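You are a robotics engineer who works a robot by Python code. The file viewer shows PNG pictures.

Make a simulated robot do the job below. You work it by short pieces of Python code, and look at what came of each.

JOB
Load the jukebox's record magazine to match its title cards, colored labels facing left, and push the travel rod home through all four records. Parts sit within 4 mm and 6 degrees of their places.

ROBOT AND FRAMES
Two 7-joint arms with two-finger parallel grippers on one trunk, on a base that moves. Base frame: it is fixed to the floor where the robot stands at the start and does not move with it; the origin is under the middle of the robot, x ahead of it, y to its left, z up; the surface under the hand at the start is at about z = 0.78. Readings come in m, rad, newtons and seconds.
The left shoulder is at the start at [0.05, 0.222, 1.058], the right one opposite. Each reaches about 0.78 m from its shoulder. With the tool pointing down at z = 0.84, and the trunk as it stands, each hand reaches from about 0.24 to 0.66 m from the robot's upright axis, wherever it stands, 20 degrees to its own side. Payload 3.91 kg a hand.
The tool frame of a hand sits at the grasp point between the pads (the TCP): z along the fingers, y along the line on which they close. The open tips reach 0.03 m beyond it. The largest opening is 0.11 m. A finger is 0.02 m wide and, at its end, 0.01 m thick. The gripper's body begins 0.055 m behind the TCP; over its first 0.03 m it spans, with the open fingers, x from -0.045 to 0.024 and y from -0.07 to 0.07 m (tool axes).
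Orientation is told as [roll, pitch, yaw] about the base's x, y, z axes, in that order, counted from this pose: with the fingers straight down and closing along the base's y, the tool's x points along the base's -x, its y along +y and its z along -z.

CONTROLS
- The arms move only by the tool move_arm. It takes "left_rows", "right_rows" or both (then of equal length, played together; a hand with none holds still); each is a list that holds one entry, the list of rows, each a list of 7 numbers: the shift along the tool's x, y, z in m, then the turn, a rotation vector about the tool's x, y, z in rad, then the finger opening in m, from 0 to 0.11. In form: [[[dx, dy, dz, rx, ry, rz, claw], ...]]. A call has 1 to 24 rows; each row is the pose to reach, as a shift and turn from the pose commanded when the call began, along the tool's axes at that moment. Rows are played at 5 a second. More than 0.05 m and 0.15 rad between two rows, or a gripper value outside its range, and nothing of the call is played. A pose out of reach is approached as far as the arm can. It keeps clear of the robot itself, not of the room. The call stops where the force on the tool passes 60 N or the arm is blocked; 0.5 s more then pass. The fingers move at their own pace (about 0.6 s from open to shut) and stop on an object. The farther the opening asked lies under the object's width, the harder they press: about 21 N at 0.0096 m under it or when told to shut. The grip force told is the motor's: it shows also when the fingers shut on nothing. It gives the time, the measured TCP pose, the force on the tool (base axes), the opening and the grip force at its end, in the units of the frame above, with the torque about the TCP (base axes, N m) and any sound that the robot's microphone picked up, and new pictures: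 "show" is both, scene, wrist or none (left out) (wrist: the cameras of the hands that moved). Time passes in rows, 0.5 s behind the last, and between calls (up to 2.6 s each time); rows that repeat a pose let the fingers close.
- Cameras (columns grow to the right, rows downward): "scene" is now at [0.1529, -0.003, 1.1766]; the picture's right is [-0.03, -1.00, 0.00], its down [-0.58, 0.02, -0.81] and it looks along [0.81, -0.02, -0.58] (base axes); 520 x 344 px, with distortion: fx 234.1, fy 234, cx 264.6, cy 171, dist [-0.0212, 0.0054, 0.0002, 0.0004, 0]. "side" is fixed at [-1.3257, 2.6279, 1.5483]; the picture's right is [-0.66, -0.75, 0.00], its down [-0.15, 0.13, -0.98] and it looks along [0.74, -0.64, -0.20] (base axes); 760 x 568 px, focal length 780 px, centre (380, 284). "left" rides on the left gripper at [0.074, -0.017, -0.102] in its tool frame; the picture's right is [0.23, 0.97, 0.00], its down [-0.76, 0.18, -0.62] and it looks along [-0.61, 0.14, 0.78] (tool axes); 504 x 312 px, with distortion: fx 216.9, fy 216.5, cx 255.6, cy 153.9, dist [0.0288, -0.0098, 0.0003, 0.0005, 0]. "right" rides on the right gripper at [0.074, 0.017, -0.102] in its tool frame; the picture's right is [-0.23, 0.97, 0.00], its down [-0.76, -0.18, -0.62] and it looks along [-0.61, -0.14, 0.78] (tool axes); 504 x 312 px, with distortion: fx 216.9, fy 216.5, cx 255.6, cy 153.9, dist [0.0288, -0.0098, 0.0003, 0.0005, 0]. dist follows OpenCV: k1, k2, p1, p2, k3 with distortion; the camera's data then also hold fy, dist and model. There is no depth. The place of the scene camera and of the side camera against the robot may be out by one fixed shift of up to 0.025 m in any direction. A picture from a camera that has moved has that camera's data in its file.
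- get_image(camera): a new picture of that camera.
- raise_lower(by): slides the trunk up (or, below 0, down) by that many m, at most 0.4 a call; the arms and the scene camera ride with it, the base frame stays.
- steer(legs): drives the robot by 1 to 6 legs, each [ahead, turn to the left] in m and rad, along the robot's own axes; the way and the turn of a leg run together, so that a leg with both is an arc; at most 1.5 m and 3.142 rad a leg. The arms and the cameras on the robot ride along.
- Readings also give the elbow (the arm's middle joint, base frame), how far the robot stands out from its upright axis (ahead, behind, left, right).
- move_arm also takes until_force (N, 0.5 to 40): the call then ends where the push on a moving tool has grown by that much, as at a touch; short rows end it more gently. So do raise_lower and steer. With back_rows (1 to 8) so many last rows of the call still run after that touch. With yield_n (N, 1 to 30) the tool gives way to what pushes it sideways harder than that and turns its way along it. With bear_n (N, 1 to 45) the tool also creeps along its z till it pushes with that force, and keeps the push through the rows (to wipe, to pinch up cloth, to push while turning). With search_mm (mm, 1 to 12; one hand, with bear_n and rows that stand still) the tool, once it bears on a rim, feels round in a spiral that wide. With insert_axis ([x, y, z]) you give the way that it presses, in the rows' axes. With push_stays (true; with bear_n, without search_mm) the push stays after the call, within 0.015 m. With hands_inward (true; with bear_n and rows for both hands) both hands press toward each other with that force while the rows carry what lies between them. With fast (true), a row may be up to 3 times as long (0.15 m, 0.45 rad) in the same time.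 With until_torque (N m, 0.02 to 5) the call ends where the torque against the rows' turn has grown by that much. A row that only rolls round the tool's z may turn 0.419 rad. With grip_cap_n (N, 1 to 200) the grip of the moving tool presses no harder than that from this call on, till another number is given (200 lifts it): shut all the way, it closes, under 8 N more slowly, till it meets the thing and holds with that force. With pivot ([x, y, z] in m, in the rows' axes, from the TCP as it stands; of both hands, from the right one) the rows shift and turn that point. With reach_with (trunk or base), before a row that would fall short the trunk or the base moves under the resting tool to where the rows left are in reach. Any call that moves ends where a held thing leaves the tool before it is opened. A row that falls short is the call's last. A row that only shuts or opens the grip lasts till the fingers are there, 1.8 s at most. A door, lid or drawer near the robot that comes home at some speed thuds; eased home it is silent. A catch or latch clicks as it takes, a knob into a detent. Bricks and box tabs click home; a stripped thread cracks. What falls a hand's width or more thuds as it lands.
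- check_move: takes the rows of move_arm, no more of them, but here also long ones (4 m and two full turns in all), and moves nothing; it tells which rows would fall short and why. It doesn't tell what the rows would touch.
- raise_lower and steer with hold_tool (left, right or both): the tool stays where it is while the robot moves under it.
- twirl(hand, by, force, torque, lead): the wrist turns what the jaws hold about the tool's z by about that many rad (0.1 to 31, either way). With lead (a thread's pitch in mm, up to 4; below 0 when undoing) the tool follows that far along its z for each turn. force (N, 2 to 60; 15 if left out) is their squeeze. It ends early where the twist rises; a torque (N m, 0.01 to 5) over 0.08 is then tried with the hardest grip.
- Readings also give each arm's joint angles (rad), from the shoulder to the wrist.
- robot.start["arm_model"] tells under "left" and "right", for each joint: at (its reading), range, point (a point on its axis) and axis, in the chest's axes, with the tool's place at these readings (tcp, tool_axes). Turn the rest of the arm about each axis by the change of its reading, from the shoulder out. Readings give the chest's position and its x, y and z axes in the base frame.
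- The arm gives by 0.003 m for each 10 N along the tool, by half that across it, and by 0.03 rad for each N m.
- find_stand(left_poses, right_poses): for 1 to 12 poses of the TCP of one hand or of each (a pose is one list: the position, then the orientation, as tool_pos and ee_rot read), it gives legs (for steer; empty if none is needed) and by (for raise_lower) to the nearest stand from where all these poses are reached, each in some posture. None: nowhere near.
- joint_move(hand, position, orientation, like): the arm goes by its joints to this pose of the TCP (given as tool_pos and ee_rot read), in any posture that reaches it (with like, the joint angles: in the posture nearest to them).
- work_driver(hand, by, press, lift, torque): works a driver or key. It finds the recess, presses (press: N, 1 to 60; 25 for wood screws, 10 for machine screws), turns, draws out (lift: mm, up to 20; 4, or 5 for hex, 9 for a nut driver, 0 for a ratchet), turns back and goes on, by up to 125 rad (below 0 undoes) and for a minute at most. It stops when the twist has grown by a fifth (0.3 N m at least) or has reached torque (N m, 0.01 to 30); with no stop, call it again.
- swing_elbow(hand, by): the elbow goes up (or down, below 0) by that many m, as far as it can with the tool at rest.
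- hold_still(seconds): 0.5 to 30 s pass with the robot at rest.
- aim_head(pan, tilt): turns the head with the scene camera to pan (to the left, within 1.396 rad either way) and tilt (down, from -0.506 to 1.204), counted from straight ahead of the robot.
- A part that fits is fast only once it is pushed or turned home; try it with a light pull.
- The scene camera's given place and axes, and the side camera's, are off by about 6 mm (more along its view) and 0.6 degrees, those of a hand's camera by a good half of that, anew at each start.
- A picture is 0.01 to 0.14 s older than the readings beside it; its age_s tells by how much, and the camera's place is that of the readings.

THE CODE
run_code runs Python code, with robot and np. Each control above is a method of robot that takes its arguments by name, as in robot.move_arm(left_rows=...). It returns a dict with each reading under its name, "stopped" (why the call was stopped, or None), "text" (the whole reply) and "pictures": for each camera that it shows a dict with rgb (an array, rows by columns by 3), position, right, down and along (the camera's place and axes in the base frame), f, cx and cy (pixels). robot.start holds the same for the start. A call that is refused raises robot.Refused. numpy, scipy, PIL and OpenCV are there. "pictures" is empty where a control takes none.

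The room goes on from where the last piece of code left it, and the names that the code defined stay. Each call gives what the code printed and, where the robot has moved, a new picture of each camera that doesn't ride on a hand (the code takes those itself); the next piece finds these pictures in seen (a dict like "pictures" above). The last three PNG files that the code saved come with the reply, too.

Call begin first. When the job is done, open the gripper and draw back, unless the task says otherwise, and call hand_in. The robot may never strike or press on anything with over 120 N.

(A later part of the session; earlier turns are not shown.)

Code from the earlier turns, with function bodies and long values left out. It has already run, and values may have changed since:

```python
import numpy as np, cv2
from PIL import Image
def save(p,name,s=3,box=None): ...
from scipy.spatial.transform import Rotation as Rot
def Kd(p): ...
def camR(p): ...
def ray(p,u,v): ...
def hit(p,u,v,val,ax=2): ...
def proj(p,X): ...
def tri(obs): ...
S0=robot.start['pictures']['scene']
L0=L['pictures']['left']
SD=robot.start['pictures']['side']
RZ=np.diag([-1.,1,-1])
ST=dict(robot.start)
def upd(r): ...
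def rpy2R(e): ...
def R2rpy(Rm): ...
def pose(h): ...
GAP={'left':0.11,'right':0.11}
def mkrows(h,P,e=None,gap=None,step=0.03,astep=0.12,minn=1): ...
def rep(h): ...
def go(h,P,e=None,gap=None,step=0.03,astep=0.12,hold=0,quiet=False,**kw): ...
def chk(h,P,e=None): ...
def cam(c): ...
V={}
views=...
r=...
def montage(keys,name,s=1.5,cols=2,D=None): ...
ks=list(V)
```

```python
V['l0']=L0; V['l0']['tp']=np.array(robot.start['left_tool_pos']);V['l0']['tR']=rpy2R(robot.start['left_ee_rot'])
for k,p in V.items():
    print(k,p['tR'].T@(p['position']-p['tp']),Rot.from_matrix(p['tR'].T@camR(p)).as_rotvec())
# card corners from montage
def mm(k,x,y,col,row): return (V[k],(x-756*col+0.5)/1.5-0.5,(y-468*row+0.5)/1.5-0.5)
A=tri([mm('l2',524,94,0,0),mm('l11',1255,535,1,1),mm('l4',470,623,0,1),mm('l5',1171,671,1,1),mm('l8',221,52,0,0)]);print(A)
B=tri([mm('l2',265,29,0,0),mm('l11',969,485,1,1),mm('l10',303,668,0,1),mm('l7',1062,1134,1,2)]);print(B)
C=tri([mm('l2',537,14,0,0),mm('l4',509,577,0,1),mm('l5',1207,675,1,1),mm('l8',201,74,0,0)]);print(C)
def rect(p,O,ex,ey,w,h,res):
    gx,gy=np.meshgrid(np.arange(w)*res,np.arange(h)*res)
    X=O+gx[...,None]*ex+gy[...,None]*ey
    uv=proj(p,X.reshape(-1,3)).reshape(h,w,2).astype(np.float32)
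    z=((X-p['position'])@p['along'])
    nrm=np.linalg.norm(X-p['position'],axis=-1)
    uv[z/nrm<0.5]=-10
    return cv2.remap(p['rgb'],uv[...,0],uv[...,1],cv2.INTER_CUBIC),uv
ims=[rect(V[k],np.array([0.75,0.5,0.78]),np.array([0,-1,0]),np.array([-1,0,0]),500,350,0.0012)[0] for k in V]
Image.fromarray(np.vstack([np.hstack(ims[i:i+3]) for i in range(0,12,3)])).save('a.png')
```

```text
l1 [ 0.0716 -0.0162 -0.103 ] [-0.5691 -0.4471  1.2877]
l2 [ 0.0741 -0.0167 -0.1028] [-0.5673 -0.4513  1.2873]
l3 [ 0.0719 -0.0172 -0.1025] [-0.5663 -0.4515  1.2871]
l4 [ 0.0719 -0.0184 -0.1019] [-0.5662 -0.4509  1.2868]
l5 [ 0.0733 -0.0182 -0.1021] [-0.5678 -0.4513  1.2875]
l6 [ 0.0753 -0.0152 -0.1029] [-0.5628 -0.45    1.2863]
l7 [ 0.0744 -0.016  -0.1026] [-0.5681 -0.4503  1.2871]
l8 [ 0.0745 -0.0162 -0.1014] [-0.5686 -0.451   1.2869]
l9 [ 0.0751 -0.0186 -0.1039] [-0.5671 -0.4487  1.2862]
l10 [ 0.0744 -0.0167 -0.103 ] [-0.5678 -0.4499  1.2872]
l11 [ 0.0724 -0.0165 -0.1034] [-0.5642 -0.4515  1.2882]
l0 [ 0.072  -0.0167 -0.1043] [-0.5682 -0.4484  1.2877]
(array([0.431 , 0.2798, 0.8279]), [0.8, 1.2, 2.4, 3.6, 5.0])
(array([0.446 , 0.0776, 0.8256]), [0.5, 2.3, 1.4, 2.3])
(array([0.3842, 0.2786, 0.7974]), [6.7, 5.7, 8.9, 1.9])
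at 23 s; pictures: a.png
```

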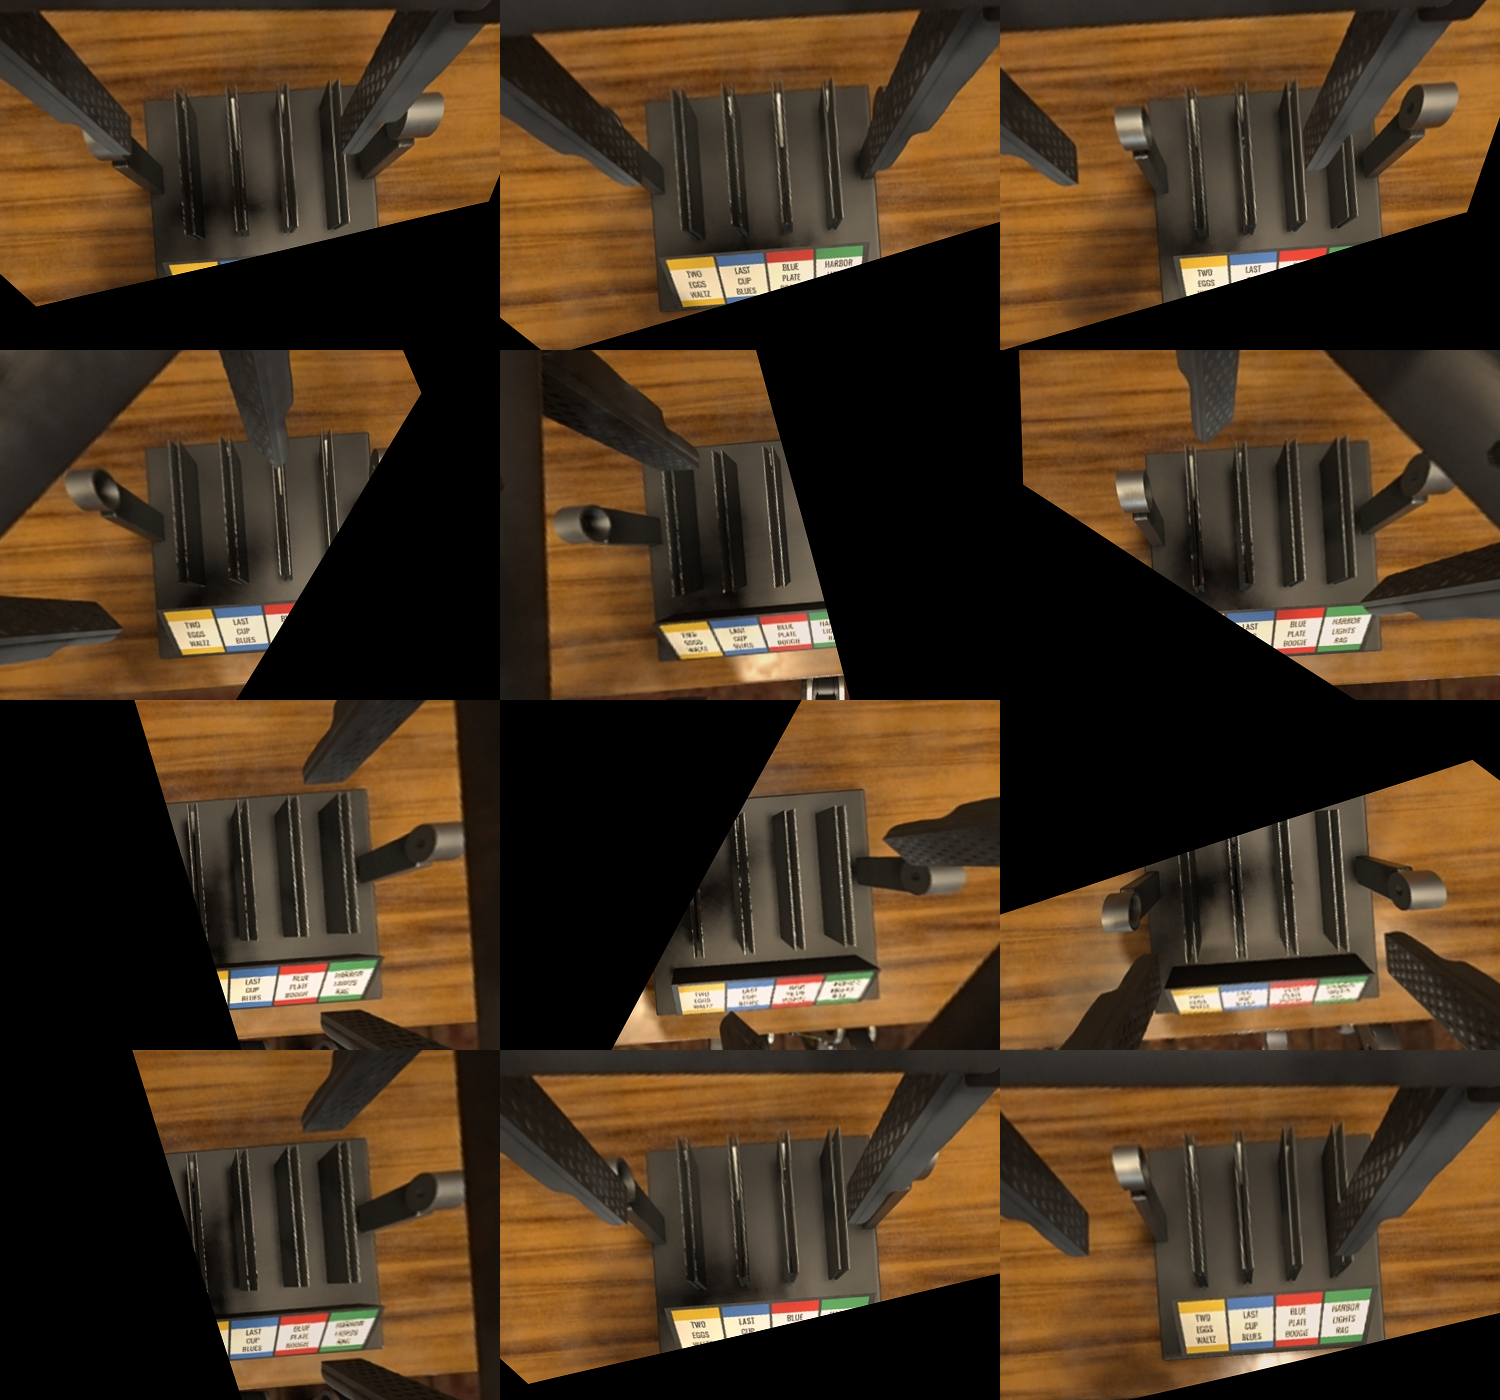

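```python
from scipy.optimize import least_squares
for k,p in V.items():
    p['pos0']=np.array(p['position']);p['R0']=camR(p)
def orth(M):
    u,_,vt=np.linalg.svd(M);return u@vt
NOM={'left':(np.array([0.074,-0.017,-0.102]),Rot.from_rotvec([-0.567,-0.4505,1.287]).as_matrix())}
def setcal(p,c,mode='cam',h='left'):
    if mode=='cam': P0,R0_=p['pos0'],orth(p['R0'])
    else: P0,R0_=p['tp']+p['tR']@NOM[h][0],p['tR']@NOM[h][1]
    q=dict(p); Rm=R0_@Rot.from_rotvec(c[3:6]).as_matrix()
    q['position']=P0+R0_@c[:3]; q['right'],q['down'],q['along']=Rm.T
    return q
def gripmask(h='left'):
    m=np.zeros((312,504),np.uint8)
    poly=np.array([[0,185],[22,160],[45,145],[62,143],[112,96],[135,94],[152,79],[170,80],[171,112],[138,165],[340,197],[320,143],[331,117],[348,120],[378,148],[412,205],[425,208],[504,300],[504,312],[0,312]])
    cv2.fillPoly(m,[poly],1); m=cv2.dilate(m,np.ones((5,5)))
    return m if h=='left' else m[:,::-1]
GM=gripmask()
def planeviews(D,keys,O,ex,ey,w,h,res,GM):
    out={}
    for k in keys:
        im,uv=rect(D[k],O,ex,ey,w,h,res)
        ok=(uv[...,0]>1)&(uv[...,0]<502)&(uv[...,1]>1)&(uv[...,1]<310)
        ok&=cv2.remap(GM,uv[...,0],uv[...,1],cv2.INTER_NEAREST)==0
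        g=cv2.cvtColor(im,cv2.COLOR_RGB2GRAY).astype(np.float32)
        out[k]=(g,ok,uv,im)
    return out
def sub(cc):
    _,mx,_,(x,y)=cv2.minMaxLoc(cc)
    if x<1 or y<1 or x>cc.shape[1]-2 or y>cc.shape[0]-2: return None
    dx=(cc[y,x-1]-cc[y,x+1])/(2*(cc[y,x-1]-2*mx+cc[y,x+1]));dy=(cc[y-1,x]-cc[y+1,x])/(2*(cc[y-1,x]-2*mx+cc[y+1,x]))
    return x+dx,y+dy,mx
def tracks(PV,ref,centers,hw,sr,thr):
    T=[]
    for cx,cy in centers:
        g,ok,uv,_=PV[ref]
        if not ok[cy-hw:cy+hw+1,cx-hw:cx+hw+1].all(): continue
        t=g[cy-hw:cy+hw+1,cx-hw:cx+hw+1]; tr=[(ref,*uv[cy,cx])]
        for k,(g2,ok2,uv2,_) in PV.items():
            if k==ref: continue
            s=sub(cv2.matchTemplate(g2[cy-hw-sr:cy+hw+sr+1,cx-hw-sr:cx+hw+sr+1],t,cv2.TM_CCOEFF_NORMED))
            if s is None or s[2]<thr: continue
            x,y=cx-sr+s[0],cy-sr+s[1];xi,yi=int(round(x)),int(round(y))
            if not ok2[yi-hw:yi+hw+1,xi-hw:xi+hw+1].all(): continue
            tr.append((k,*cv2.getRectSubPix(uv2[...,0].copy(),(1,1),(x,y))[0],*cv2.getRectSubPix(uv2[...,1].copy(),(1,1),(x,y))[0]))
        if len(tr)>=3: T.append(tr)
    return T
a=0.07;U=np.array([np.cos(a),np.sin(a),0]);Vv=np.array([-np.sin(a),np.cos(a),0]);Z=np.array([0,0,1.])
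sl=-(U*0.047+Z*0.031);sl/=np.linalg.norm(sl)
O=A[0]+0.03*Vv-0.03*sl
PV=planeviews(V,list(V),O,-Vv,sl,520,240,0.0005,GM)
Image.fromarray(np.vstack([np.hstack([PV[k][3] for k in list(V)[i:i+3]]) for i in range(0,12,3)])).save('a.png')
```

```text
at 23 s; pictures: a.png
```

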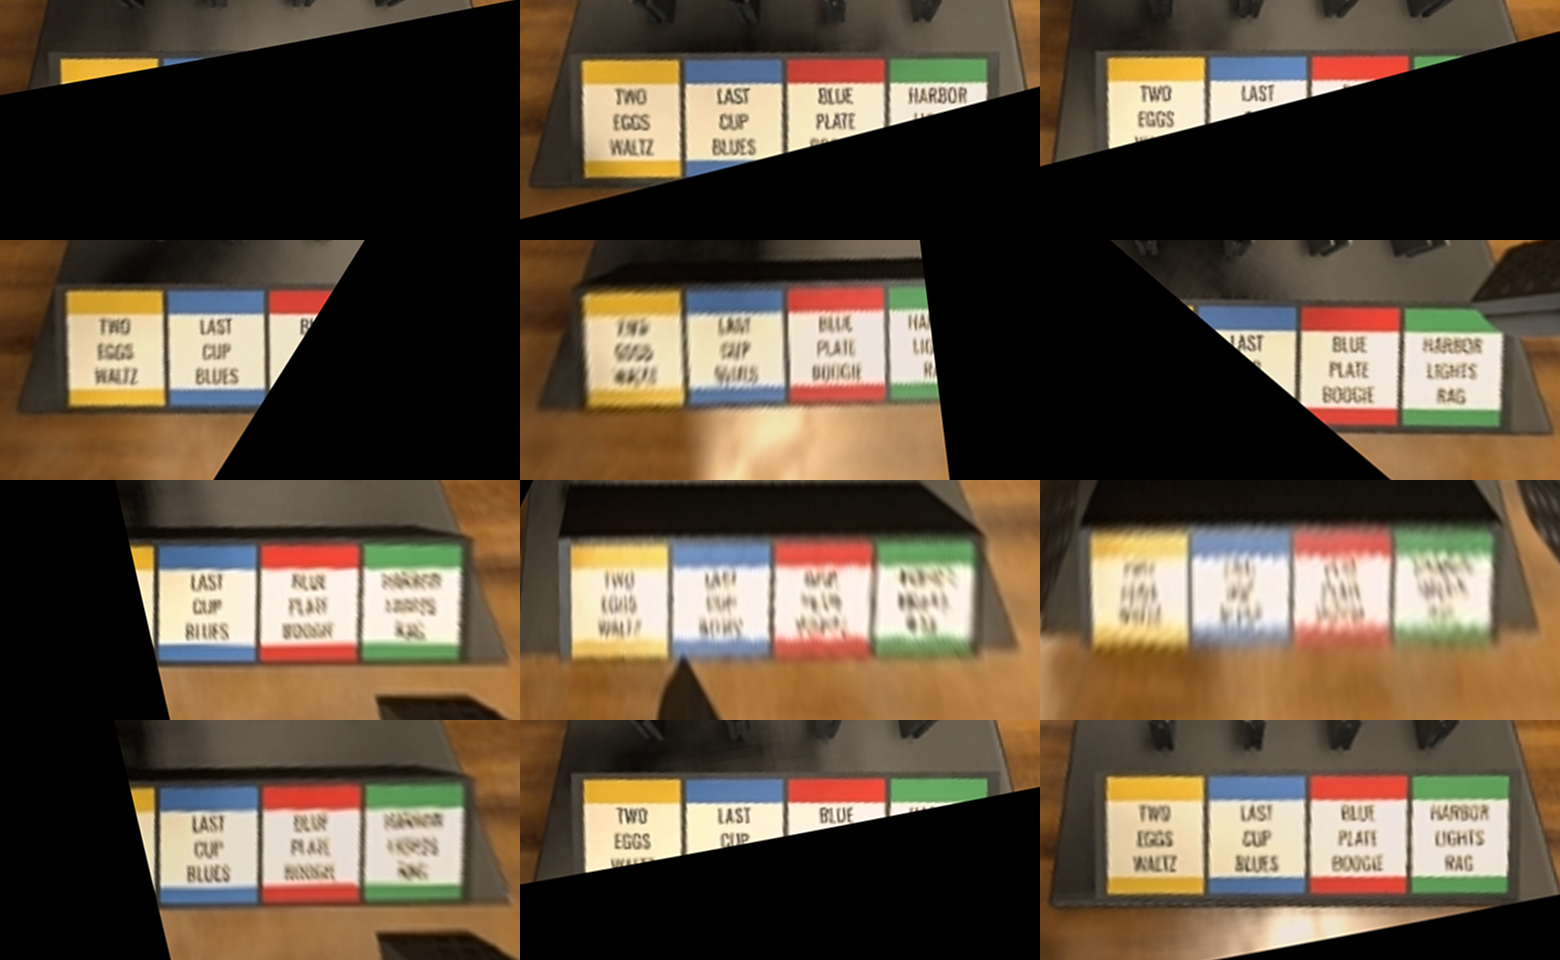

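```python
cent=[(x,y) for x in [68,167,268,368,467] for y in [60,78,160,170]]+[(x,y) for x in [117,217,317,417] for y in [95,120,140]]
T=tracks(PV,'l0',cent,18,16,0.8)
print(len(T),[len(t) for t in T])
PT=planeviews(V,list(V),np.array([0.75,0.5,0.78]),np.array([0,-1,0]),np.array([-1,0,0]),750,520,0.0008,GM)
for k in PT:
    g=PT[k][0]; PT[k]=(cv2.GaussianBlur(g,(0,0),1.0)-cv2.GaussianBlur(g,(0,0),6),)+PT[k][1:]
cent2=[(x,y) for x in range(50,700,36) for y in range(50,440,36) if (x<180 or x>620 or y<100)]
T2=tracks(PT,'l1',cent2,24,12,0.75)+tracks(PT,'l9',cent2,24,12,0.75)+tracks(PT,'l0',cent2,24,12,0.75)+tracks(PT,'l8',cent2,24,12,0.75)
print(len(T2),[len(t) for t in T2])
def BA(D,T,mode,h='left',perview=False,sig=(0.003,0.006),pv=(0.0007,0.002)):
    keys=sorted({o[0] for t in T for o in t})
    und={}
    obs=[(i,keys.index(o[0]),*cv2.undistortPoints(np.array([[o[1:]]],float),*Kd(D[o[0]]))[0,0]) for i,t in enumerate(T) for o in t]
    obs=np.array(obs);ti=obs[:,0].astype(int);ki=obs[:,1].astype(int);xy=obs[:,2:]
    def f(x,ret=False):
        Q=[setcal(D[k],x[:6]+(x[6+6*j:12+6*j] if perview else 0),mode,h) for j,k in enumerate(keys)]
        Ps=np.array([q['position'] for q in Q])[ki];Rs=np.array([camR(q) for q in Q])[ki]
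        r=np.einsum('nij,nj->ni',Rs,np.c_[xy,np.ones(len(xy))]);r/=np.linalg.norm(r,axis=1)[:,None]
        M=np.eye(3)-r[:,:,None]*r[:,None,:]
        AA=np.zeros((len(T),3,3));bb=np.zeros((len(T),3));np.add.at(AA,ti,M);np.add.at(bb,ti,np.einsum('nij,nj->ni',M,Ps))
        X=np.linalg.solve(AA,bb[...,None])[...,0]
        Y=np.einsum('nji,nj->ni',Rs,X[ti]-Ps)
        e=(Y[:,:2]/Y[:,2:]-xy)*216.9
        if ret: return X,e,dict(zip(keys,Q))
        pr=[x[:3]/sig[0],x[3:6]/sig[1]]
        if perview: pr.append((x[6:].reshape(-1,6)/np.repeat(pv,3)).ravel())
        return np.concatenate([e.ravel()/0.4]+pr)
    s=least_squares(f,np.zeros(6+(6*len(keys) if perview else 0)),loss='soft_l1',x_scale=0.001)
    X,e,Q=f(s.x,True)
    print(mode,perview,'cal',s.x[:6],'med err',np.median(np.linalg.norm(e,axis=1)),'rms',np.sqrt((e**2).mean()))
    return s.x,X,Q
for mode in['cam','tool']:
    for pvw in [False,True]:
        x,X,Q=BA(V,T+T2,mode,perview=pvw)
        print('  table z',np.median(X[len(T):,2]),'card',X[0],X[len(T)-1])
        if pvw: print(x[6:].reshape(-1,6)*1000)
```

```text
28 [6, 6, 5, 5, 8, 6, 3, 3, 8, 9, 4, 3, 8, 7, 5, 4, 3, 6, 4, 3, 7, 6, 4, 6, 5, 4, 4, 3]
70 [3, 5, 6, 4, 6, 6, 6, 4, 7, 7, 4, 6, 7, 4, 5, 7, 8, 7, 7, 7, 5, 6, 5, 4, 5, 4, 6, 5, 6, 5, 5, 6, 6, 6, 7, 7, 5, 4, 5, 5, 5, 5, 6, 5, 6, 6, 3, 3, 7, 7, 3, 7, 5, 6, 3, 3, 5, 5, 3, 3, 5, 5, 4, 4, 3, 3, 3, 3, 3, 3]
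cam False cal [ 0.0028  0.0009  0.0029 -0.005  -0.0025  0.0055] med err 0.5132289370175254 rms 0.6965212117554807
  table z 0.7804800207279192 card [0.4324 0.2774 0.835 ] [0.4107 0.1063 0.8112]
cam True cal [ 0.0026  0.0026  0.002  -0.001   0.0013  0.0003] med err 0.06076429295597027 rms 0.3914288189672814
  table z 0.7803355705028403 card [0.432  0.2787 0.8338] [0.4119 0.1053 0.8108]
[[ 0.3171 -0.0675  0.035   0.1688  0.7176 -0.6512]
 [-0.6283 -0.3737 -0.4845  2.3111 -1.2857 -0.2053]
 [ 0.4619 -0.8211  0.8498  0.0374 -2.4288  4.7158]
 [-0.2511  0.2052 -0.3337 -0.5214  1.1258 -0.404 ]
 [-0.2135 -0.072   0.6979 -2.0116  0.3977  0.5394]
 [ 0.7814 -0.0256 -0.4343  0.5946 -0.513   0.613 ]
 [ 0.2786 -0.0078 -0.2665  0.2922  2.6167 -0.9452]
 [-0.4787  0.5133  0.0601  0.3919 -6.3324  9.0328]
 [-0.294   1.5976  0.2269 -1.1873  5.1172 -9.961 ]
 [ 0.112  -0.2612 -0.3636 -0.1716  0.3266 -0.1242]
 [ 0.1065  0.2158 -0.0227 -0.3883  0.3329  0.4174]
 [ 0.0098 -0.0732  0.5024  0.4312 -1.127  -1.3479]]
tool False cal [ 0.0016  0.0505 -0.0601 -0.0019  0.0057 -0.0058] med err 0.47495169352375277 rms 0.5683980339681016
  table z 0.8557368553920104 card [0.4293 0.2771 0.911 ] [0.4103 0.1036 0.8874]
tool True cal [ 0.0019  0.0028  0.002  -0.0009  0.0029 -0.0014] med err 0.0662291144588079 rms 0.3912234396237965
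  table z 0.7802348438192165 card [0.4306 0.2775 0.8336] [0.411  0.1045 0.8107]
[[  0.0555   0.7045  -0.5997  -0.5955   2.0911  -0.0422]
 [ -0.0869  -0.0351  -0.0875   1.1931   1.2499   0.9879]
 [  0.2029  -0.6561   0.6613   0.0666  -2.5196   4.6127]
 [ -0.2568   0.359   -0.6095   0.0651  -1.2779  -0.6394]
 [  0.0312  -1.1162  -0.0012  -2.0668  -0.0172   0.4735]
 [  0.0801  -0.1425   0.0673   0.1508  -1.8909  -0.1616]
 [ -0.2101  -0.2396   0.3914   1.0114   1.2428  -2.021 ]
 [ -0.4138   0.3817   0.4323   0.3392  -5.2878   9.788 ]
 [ -0.0575  -0.0501  -0.416    0.8263   5.865  -11.132 ]
 [  0.3025  -0.1806  -0.1154  -0.6012   0.6807   0.0251]
 [  0.5846   0.4341   0.5238  -1.0192   0.7636   0.2795]
 [ -0.0581   0.3191  -0.1143   0.0882  -0.6507  -1.9426]]
at 23 s; pictures: none, as the robot has not moved
```

```python
def still(t=1.0): return upd(robot.hold_still(seconds=t))
def shot(c,t=1.0):
    if t: still(t)
    p=cam(c);p['pos0']=np.array(p['position']);p['R0']=camR(p);return p
W={}
views=[([0.45,0.19,1.01],[0,0,0.07]),([0.45,0.13,0.99],[0,0,0.07]),([0.45,0.26,0.99],[0,0,0.07]),([0.49,0.19,0.98],[0,0.35,0.07]),([0.46,0.19,0.99],[0.3,0,0.07]),([0.46,0.19,0.99],[-0.3,0,0.07]),([0.47,0.2,0.99],[0,0,0.8]),([0.48,0.15,1.0],[0,0,1.6]),([0.46,0.2,0.99],[0,0,-0.8]),([0.47,0.23,1.0],[0,0,-1.5]),([0.50,0.2,1.0],[0,0,-2.3]),([0.53,0.2,1.0],[0,0,-3.05]),([0.48,0.2,1.0],[0,0,-1.5]),([0.49,0.19,0.97],[0,0,0.07])]
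for i,(P,e) in enumerate(views):
    c=chk('left',P,e)
    if 'every row' not in c: print(i,c); continue
    r=go('left',P,e,quiet=True)
    if r['stopped']: break
    a0=np.r_[ST['left_tool_pos'],ST['left_ee_rot']]
    W['l%d'%i]=shot('left',1.5)
    print(i,a0-np.r_[P,e],np.r_[ST['left_tool_pos'],ST['left_ee_rot']]-np.r_[P,e])
def calib(D,refc,reft,GM,h='left',c=np.zeros(6)):
    Q={k:setcal(D[k],c,'cam') for k in D}
    PV=planeviews(Q,list(D),np.array([0.432,0.2787,0.8338])+0.034*Vv-0.03*sl,-Vv,sl,520,240,0.0005,GM)
    T=sum([tracks(PV,k,cent,18,16,0.8) for k in refc],[])
    PT=planeviews(Q,list(D),np.array([0.75,0.5,0.78]),np.array([0,-1,0]),np.array([-1,0,0]),750,520,0.0008,GM)
    for k in PT:
        g=PT[k][0]; PT[k]=(cv2.GaussianBlur(g,(0,0),1.0)-cv2.GaussianBlur(g,(0,0),6),)+PT[k][1:]
    T2=sum([tracks(PT,k,cent2,24,12,0.75) for k in reft],[])
    return T,T2
T,T2=calib(W,['l0'],['l0','l1','l2','l11','l10','l7'],GM,c=np.array([0.0026,0.0026,0.002,-0.001,0.0013,0.0003]))
print(len(T),len(T2),sorted(W))
for mode in['cam','tool']:
    for pvw in [False,True]:
        x,X,Q=BA(W,T+T2,mode,perview=pvw)
        print('  table z',np.median(X[len(T):,2]),'card',X[0],X[len(T)-1])
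        if pvw: print(x[6:].reshape(-1,6)*1000)
```

```text
0 [ 0.0008  0.0002  0.0002  0.      0.003  -0.005 ] [ 0.0011  0.0002 -0.0002  0.      0.004  -0.007 ]
1 [-0.0017 -0.0004  0.0015 -0.001  -0.006   0.003 ] [-0.0018 -0.0002  0.0015 -0.004  -0.005   0.002 ]
2 [ 0.0009  0.0008 -0.0006 -0.006   0.002   0.002 ] [ 0.0008  0.0005 -0.0008 -0.004   0.002   0.002 ]
3 [ 0.     -0.0009 -0.0004  0.006   0.     -0.002 ] [ 0.     -0.0007 -0.0005  0.004   0.     -0.002 ]
4 [ 0.0012 -0.0006  0.0011  0.     -0.003   0.002 ] [ 0.0011 -0.0002  0.0011 -0.003   0.001   0.002 ]
5 [ 0.0005  0.0004  0.0008  0.     -0.005   0.007 ] [-0.0013 -0.0004  0.0006  0.001  -0.005   0.005 ]
6 [ 0.0002  0.001   0.0003  0.002  -0.003  -0.004 ] [ 0.0003  0.0011  0.      0.      0.     -0.005 ]
7 [ 0.0002 -0.0015 -0.0025  0.006  -0.006   0.004 ] [ 0.0001 -0.0012 -0.0025  0.006  -0.003  -0.001 ]
8 [-0.0011  0.0003  0.0018  0.005  -0.005  -0.001 ] [-0.0011  0.0001  0.002   0.006  -0.004   0.003 ]
9 [ 0.0016  0.0012 -0.0015 -0.005  -0.002  -0.001 ] [ 0.0018  0.0009 -0.0016 -0.003   0.      0.    ]
10 [-0.0014 -0.0004  0.0009 -0.005  -0.003  -0.003 ] [-0.0001 -0.0008  0.0018 -0.003  -0.003  -0.003 ]
11 [ 0.      0.0009 -0.0006  0.      0.002  -0.002 ] [-0.0001  0.0007 -0.0007  0.      0.003   0.    ]
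12 [-0.0004 -0.0002  0.0003 -0.003  -0.004   0.003 ] [-0.0002 -0.0001  0.0004  0.     -0.005  -0.001 ]
13 [ 0.0001  0.0003 -0.0009  0.006   0.      0.005 ] [ 0.0001  0.0002 -0.0007  0.005   0.      0.002 ]
19 104 ['l0', 'l1', 'l10', 'l11', 'l12', 'l13', 'l2', 'l3', 'l4', 'l5', 'l6', 'l7', 'l8', 'l9']
cam False cal [ 0.0033  0.0015  0.0027 -0.0026 -0.0015 -0.0005] med err 0.47759035145788875 rms 0.4307251394214633
  table z 0.7794871056090187 card [0.4321 0.2787 0.8331] [0.4262 0.1539 0.8225]
cam True cal [ 0.0029  0.0022  0.0022 -0.0009 -0.0005  0.0005] med err 0.052541720769477926 rms 0.08565865742163645
  table z 0.7789316567211291 card [0.4321 0.2793 0.8322] [0.4263 0.1539 0.8224]
[[ 0.5441  0.1899  0.2435 -0.4096  0.5711 -0.8133]
 [-0.8593 -0.1034 -0.7143 -0.065   0.4554  0.3756]
 [ 0.0532 -0.1217  0.1205 -0.0251 -0.6614  0.2838]
 [ 0.079   0.1724  0.5377  0.1445 -1.4158 -0.6378]
 [ 0.8148  0.0292 -0.3936 -0.3491  1.7424  1.085 ]
 [-0.1587  0.0165  0.9478 -0.1907 -0.4314 -0.7144]
 [ 0.0213 -0.0998 -0.3177  0.3136  0.5413  0.4636]
 [ 0.2023 -0.6242  0.3997  0.7271  0.0174  0.8601]
 [-0.0324 -0.3957  0.1453  1.4942 -0.435  -0.1114]
 [ 0.4169 -0.4438 -0.0728  1.6015 -0.1167 -0.3389]
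 [-0.1268  0.2865 -1.1923 -0.4448 -0.1493  0.8634]
 [-1.9016  0.2748  0.1838  0.1422 -1.0196 -0.3356]
 [-0.0778  0.3932 -0.3761 -1.556   0.6096  0.0219]
 [ 0.0375  0.3949  0.2441 -1.3739  0.3182 -0.8708]]
tool False cal [ 0.0035  0.0028  0.0008 -0.0016 -0.0042  0.0043] med err 0.32692764435957783 rms 0.29010298071205654
  table z 0.7782199332430327 card [0.4314 0.2793 0.8318] [0.425  0.1532 0.8219]
tool True cal [ 0.0029  0.0032  0.0005 -0.0011 -0.0011  0.001 ] med err 0.054063237231730205 rms 0.08737738516644977
  table z 0.7787806176695926 card [0.4311 0.279  0.8322] [0.4252 0.1531 0.8226]
[[-0.5043  0.0519 -0.062  -0.0734 -0.2706 -0.3628]
 [-0.0401 -0.0798  0.8918 -0.5926  1.0376  0.5598]
 [-0.3409 -0.1959  0.0698  0.6554 -0.7627 -0.2714]
 [ 0.2057  0.4843 -0.0485 -0.196  -0.4163  1.2488]
 [ 0.0059 -0.0744  0.344   0.9292  1.4734 -0.5152]
 [-0.0833 -0.4294  0.2609  0.1659 -0.4955 -0.7002]
 [ 0.1936  0.2346 -0.5029 -0.1027  0.6237  0.2157]
 [-0.3096 -0.074  -0.1814  0.7266 -0.1521 -1.9888]
 [ 0.1949  0.002  -0.4761 -0.1351 -0.1717  0.3085]
 [ 0.3636  0.1519  0.6649  0.3076 -0.8616  1.9739]
 [-0.0384 -0.1109  0.073   0.2506  1.0732  0.4964]
 [-0.0652  0.2303 -0.4744  0.046   0.0171 -0.1717]
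 [ 0.8338 -0.2772  0.2703 -0.6444 -0.0528 -0.5535]
 [-0.0994  0.2384 -0.6388 -1.83   -0.802   0.0028]]
at 71 s; pictures: scene, side
```

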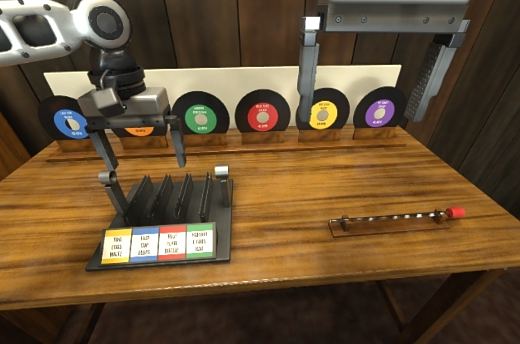

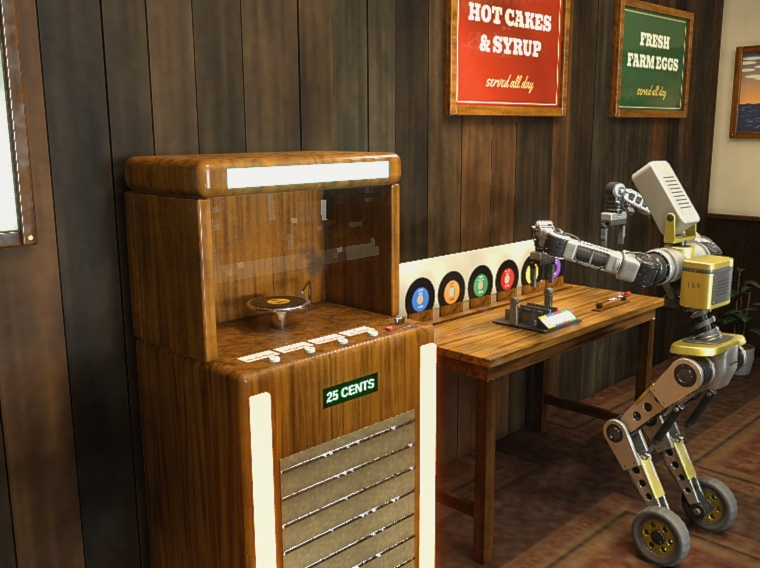

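```python
CAL={'left':x[:6].copy()};QW=Q
print(CAL)
def cal(p,h='left'): return setcal(p,CAL[h],'tool',h)
# yaw from cards
cp=X[:len(T)]
cc=np.array([t[0][1:] for t in T]);print(np.c_[cp,cc])
save(QW['l13'],'a.png',4,(60,0,400,190));save(QW['l2'],'b.png',4,(20,0,360,190));save(QW['l9'],'c.png',4,(100,0,440,190))
```

```text
{'left': array([ 0.0029,  0.0032,  0.0005, -0.0011, -0.0011,  0.001 ])}
[[  0.4311   0.279    0.8322 327.471   62.8533]
 [  0.4235   0.2784   0.8278 329.0526  55.3469]
 [  0.3894   0.2768   0.8033 336.4166  20.4871]
 [  0.3853   0.2765   0.8004 337.3317  16.1608]
 [  0.4345   0.2295   0.8325 288.8642  53.5098]
 [  0.4271   0.229    0.8276 290.3583  45.7792]
 [  0.4383   0.1787   0.8326 247.4347  43.2971]
 [  0.4307   0.1782   0.8276 248.8266  35.3142]
 [  0.4423   0.1282   0.832  203.9888  32.3936]
 [  0.4341   0.1279   0.8275 205.2702  24.137 ]
 [  0.4451   0.0788   0.8325 158.1797  20.7484]
 [  0.4374   0.0783   0.8278 159.3497  12.2017]
 [  0.4183   0.2537   0.8227 311.5952  43.4478]
 [  0.4078   0.253    0.8152 313.7705  32.7103]
 [  0.3995   0.2525   0.8095 315.5276  24.0438]
 [  0.4218   0.2033   0.8228 271.4551  33.2258]
 [  0.4113   0.2027   0.8152 273.4942  22.1467]
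 [  0.4029   0.2021   0.8092 275.1409  13.2017]
 [  0.4252   0.1531   0.8226 229.0858  22.2257]]
at 71 s; pictures: a.png, b.png, c.png
```

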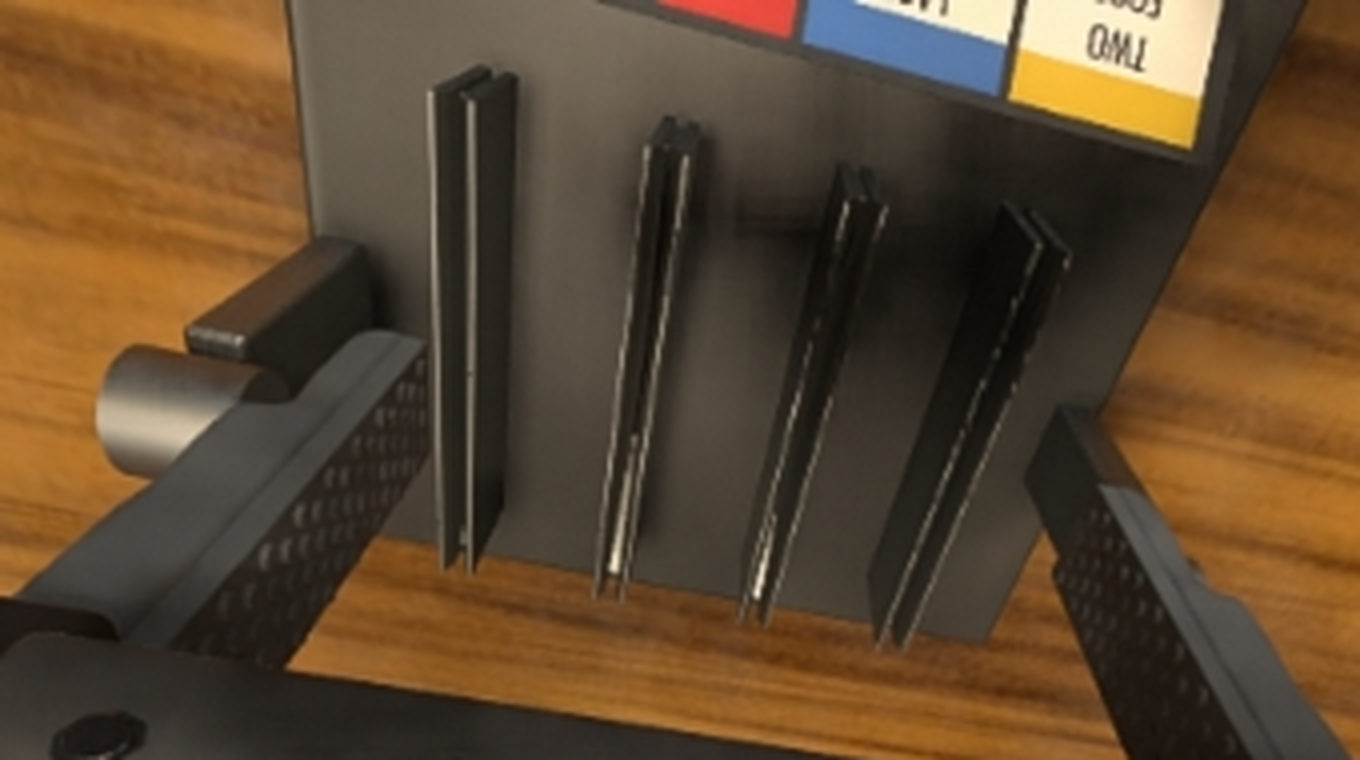

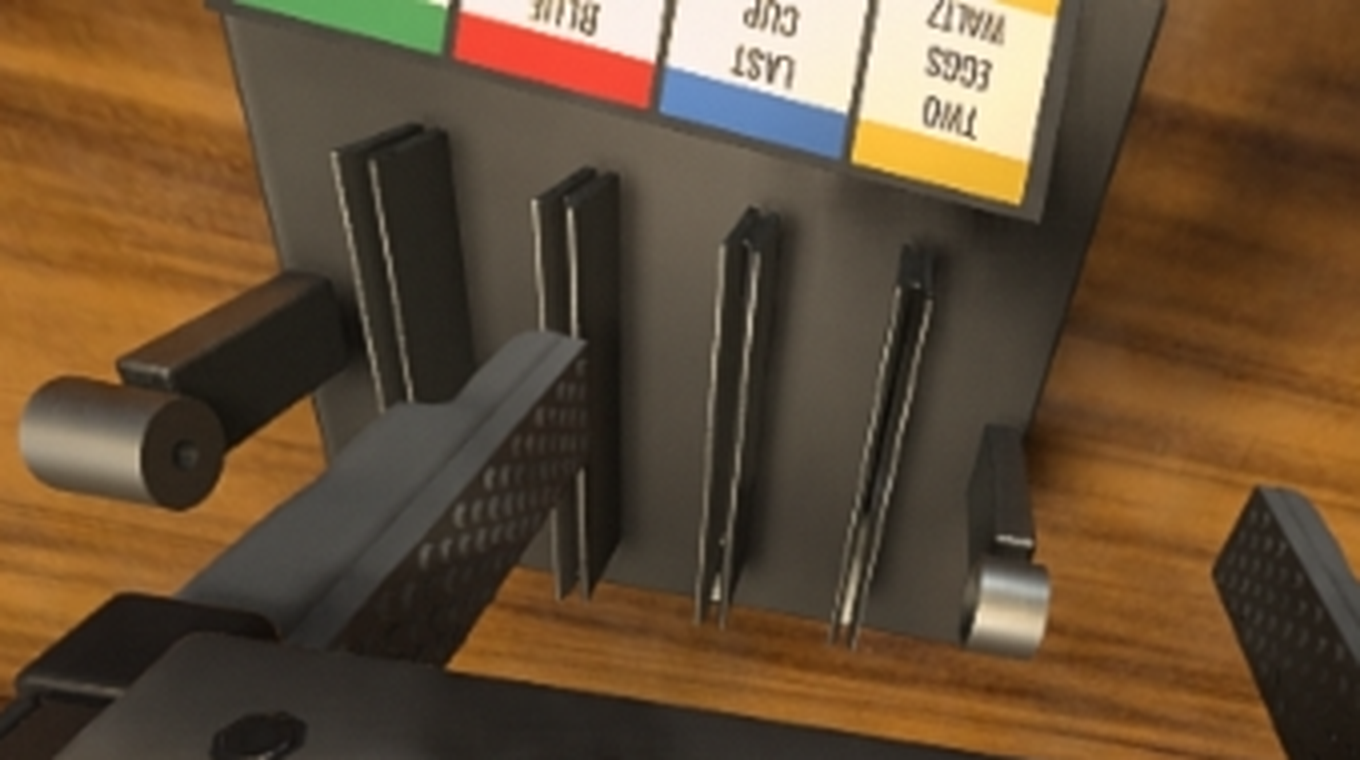

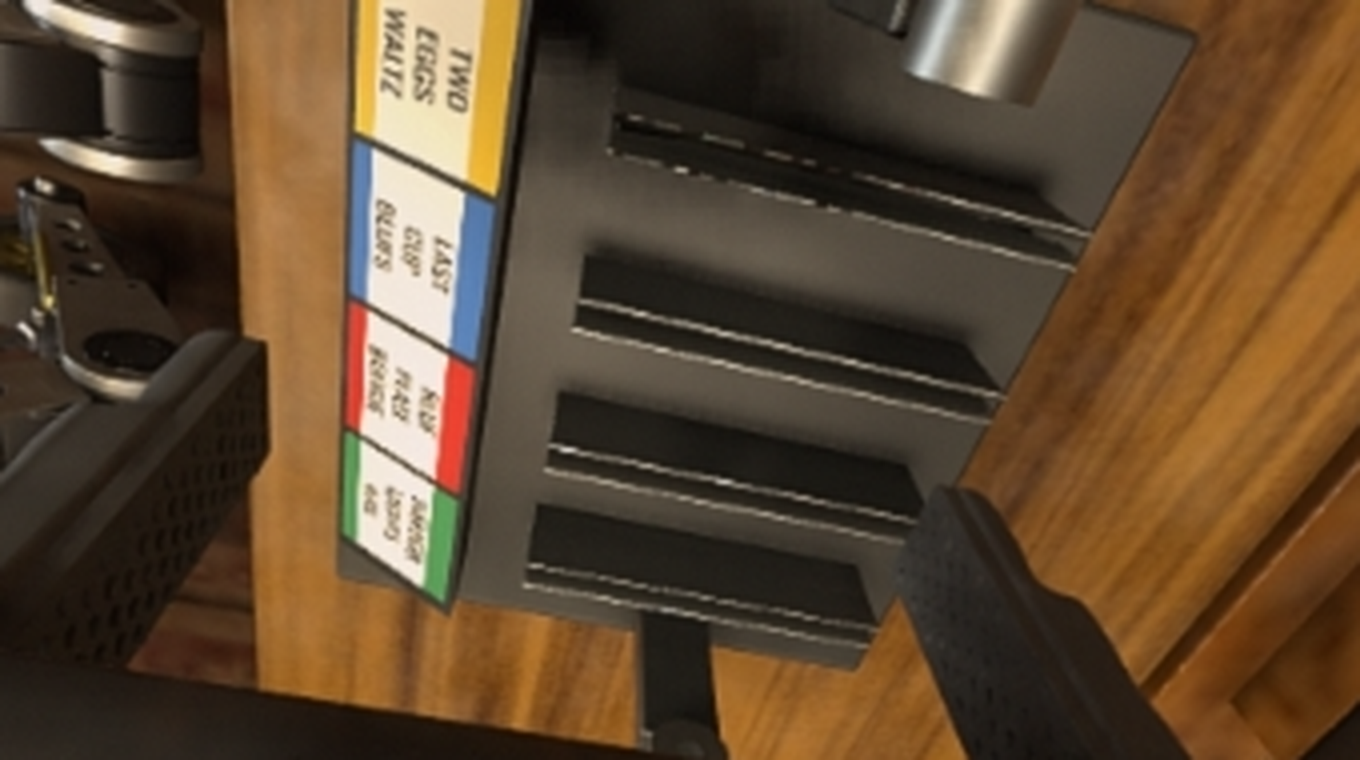

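```python
def px(p,x,y,s,x0=0,y0=0): return (p,(x+0.5)/s-0.5+x0,(y+0.5)/s-0.5+y0)
a_=lambda x,y:px(QW['l13'],x,y,4,60);b_=lambda x,y:px(QW['l2'],x,y,4,20);c_=lambda x,y:px(QW['l9'],x,y,4,100)
pts={'g near R':[a_(433,92),b_(335,152),c_(526,584)],'g near L':[a_(472,100),b_(373,162),c_(529,566)],
'r near R':[a_(648,147),b_(536,200),c_(545,468)],'r near L':[a_(686,156),b_(572,208),c_(549,447)],
'b near R':[a_(848,200),b_(724,246),c_(573,329)],'b near L':[a_(885,208),b_(757,253),c_(579,301)],
'y near R':[a_(1036,246),b_(900,287),c_(610,151)],'y near L':[a_(1070,254),b_(932,294),c_(617,117)],
'g far R':[a_(445,571),c_(867,647)],'g far L':[a_(471,574),c_(875,633)],
'r far R':[a_(597,597),b_(558,599)],'r far L':[a_(622,601),b_(585,602)],
'b far R':[a_(742,621),b_(698,625),c_(990,422)],'b far L':[a_(766,626),b_(723,629),c_(1005,398)],
'y far R':[a_(878,646),b_(833,645),c_(1075,268)],'y far L':[a_(902,650),b_(855,649),c_(1092,236)]}
PP={}
for k,o in pts.items():
    PP[k],e=tri(o);print(k,PP[k],e,'u,v',round(PP[k]@U,4),round(PP[k]@Vv,4))
save(QW['l11'],'a.png',4,(80,0,420,190));save(QW['l7'],'b.png',4,(100,30,440,220));save(QW['l10'],'c.png',4,(80,0,420,190))
```

```text
g near R [0.4739 0.1028 0.8367] [0.4, 0.3, 0.7] u,v 0.4799 0.0694
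g near L [0.473  0.1119 0.8372] [0.6, 0.3, 0.8] u,v 0.4796 0.0786
r near R [0.4696 0.1531 0.8368] [0.2, 0.0, 0.2] u,v 0.4792 0.1199
r near L [0.4686 0.1623 0.8379] [0.1, 0.5, 0.4] u,v 0.4788 0.1291
b near R [0.4662 0.2031 0.8371] [0.3, 0.4, 0.2] u,v 0.4793 0.17
b near L [0.4653 0.2123 0.8378] [0.1, 0.5, 0.5] u,v 0.479 0.1793
y near R [0.4628 0.2533 0.836 ] [0.1, 0.5, 0.5] u,v 0.4794 0.2203
y near L [0.4619 0.2622 0.8373] [0.1, 1.0, 1.1] u,v 0.4791 0.2293
g far R [0.6106 0.1148 0.8401] [0.1, 0.1] u,v 0.6172 0.0718
g far L [0.6096 0.1229 0.8405] [0.5, 0.5] u,v 0.6167 0.0799
r far R [0.606  0.164  0.8408] [0.1, 0.1] u,v 0.616 0.1212
r far L [0.6084 0.1723 0.8367] [0.2, 0.2] u,v 0.6189 0.1293
b far R [0.6047 0.2137 0.8383] [0.7, 0.5, 0.3] u,v 0.6182 0.1709
b far L [0.6049 0.2226 0.8375] [0.6, 0.5, 0.6] u,v 0.619 0.1797
y far R [0.6025 0.264  0.8359] [0.2, 1.1, 0.9] u,v 0.6195 0.2212
y far L [0.6018 0.2729 0.8359] [0.1, 0.8, 0.7] u,v 0.6194 0.2301
at 71 s; pictures: a.png, b.png, c.png
```

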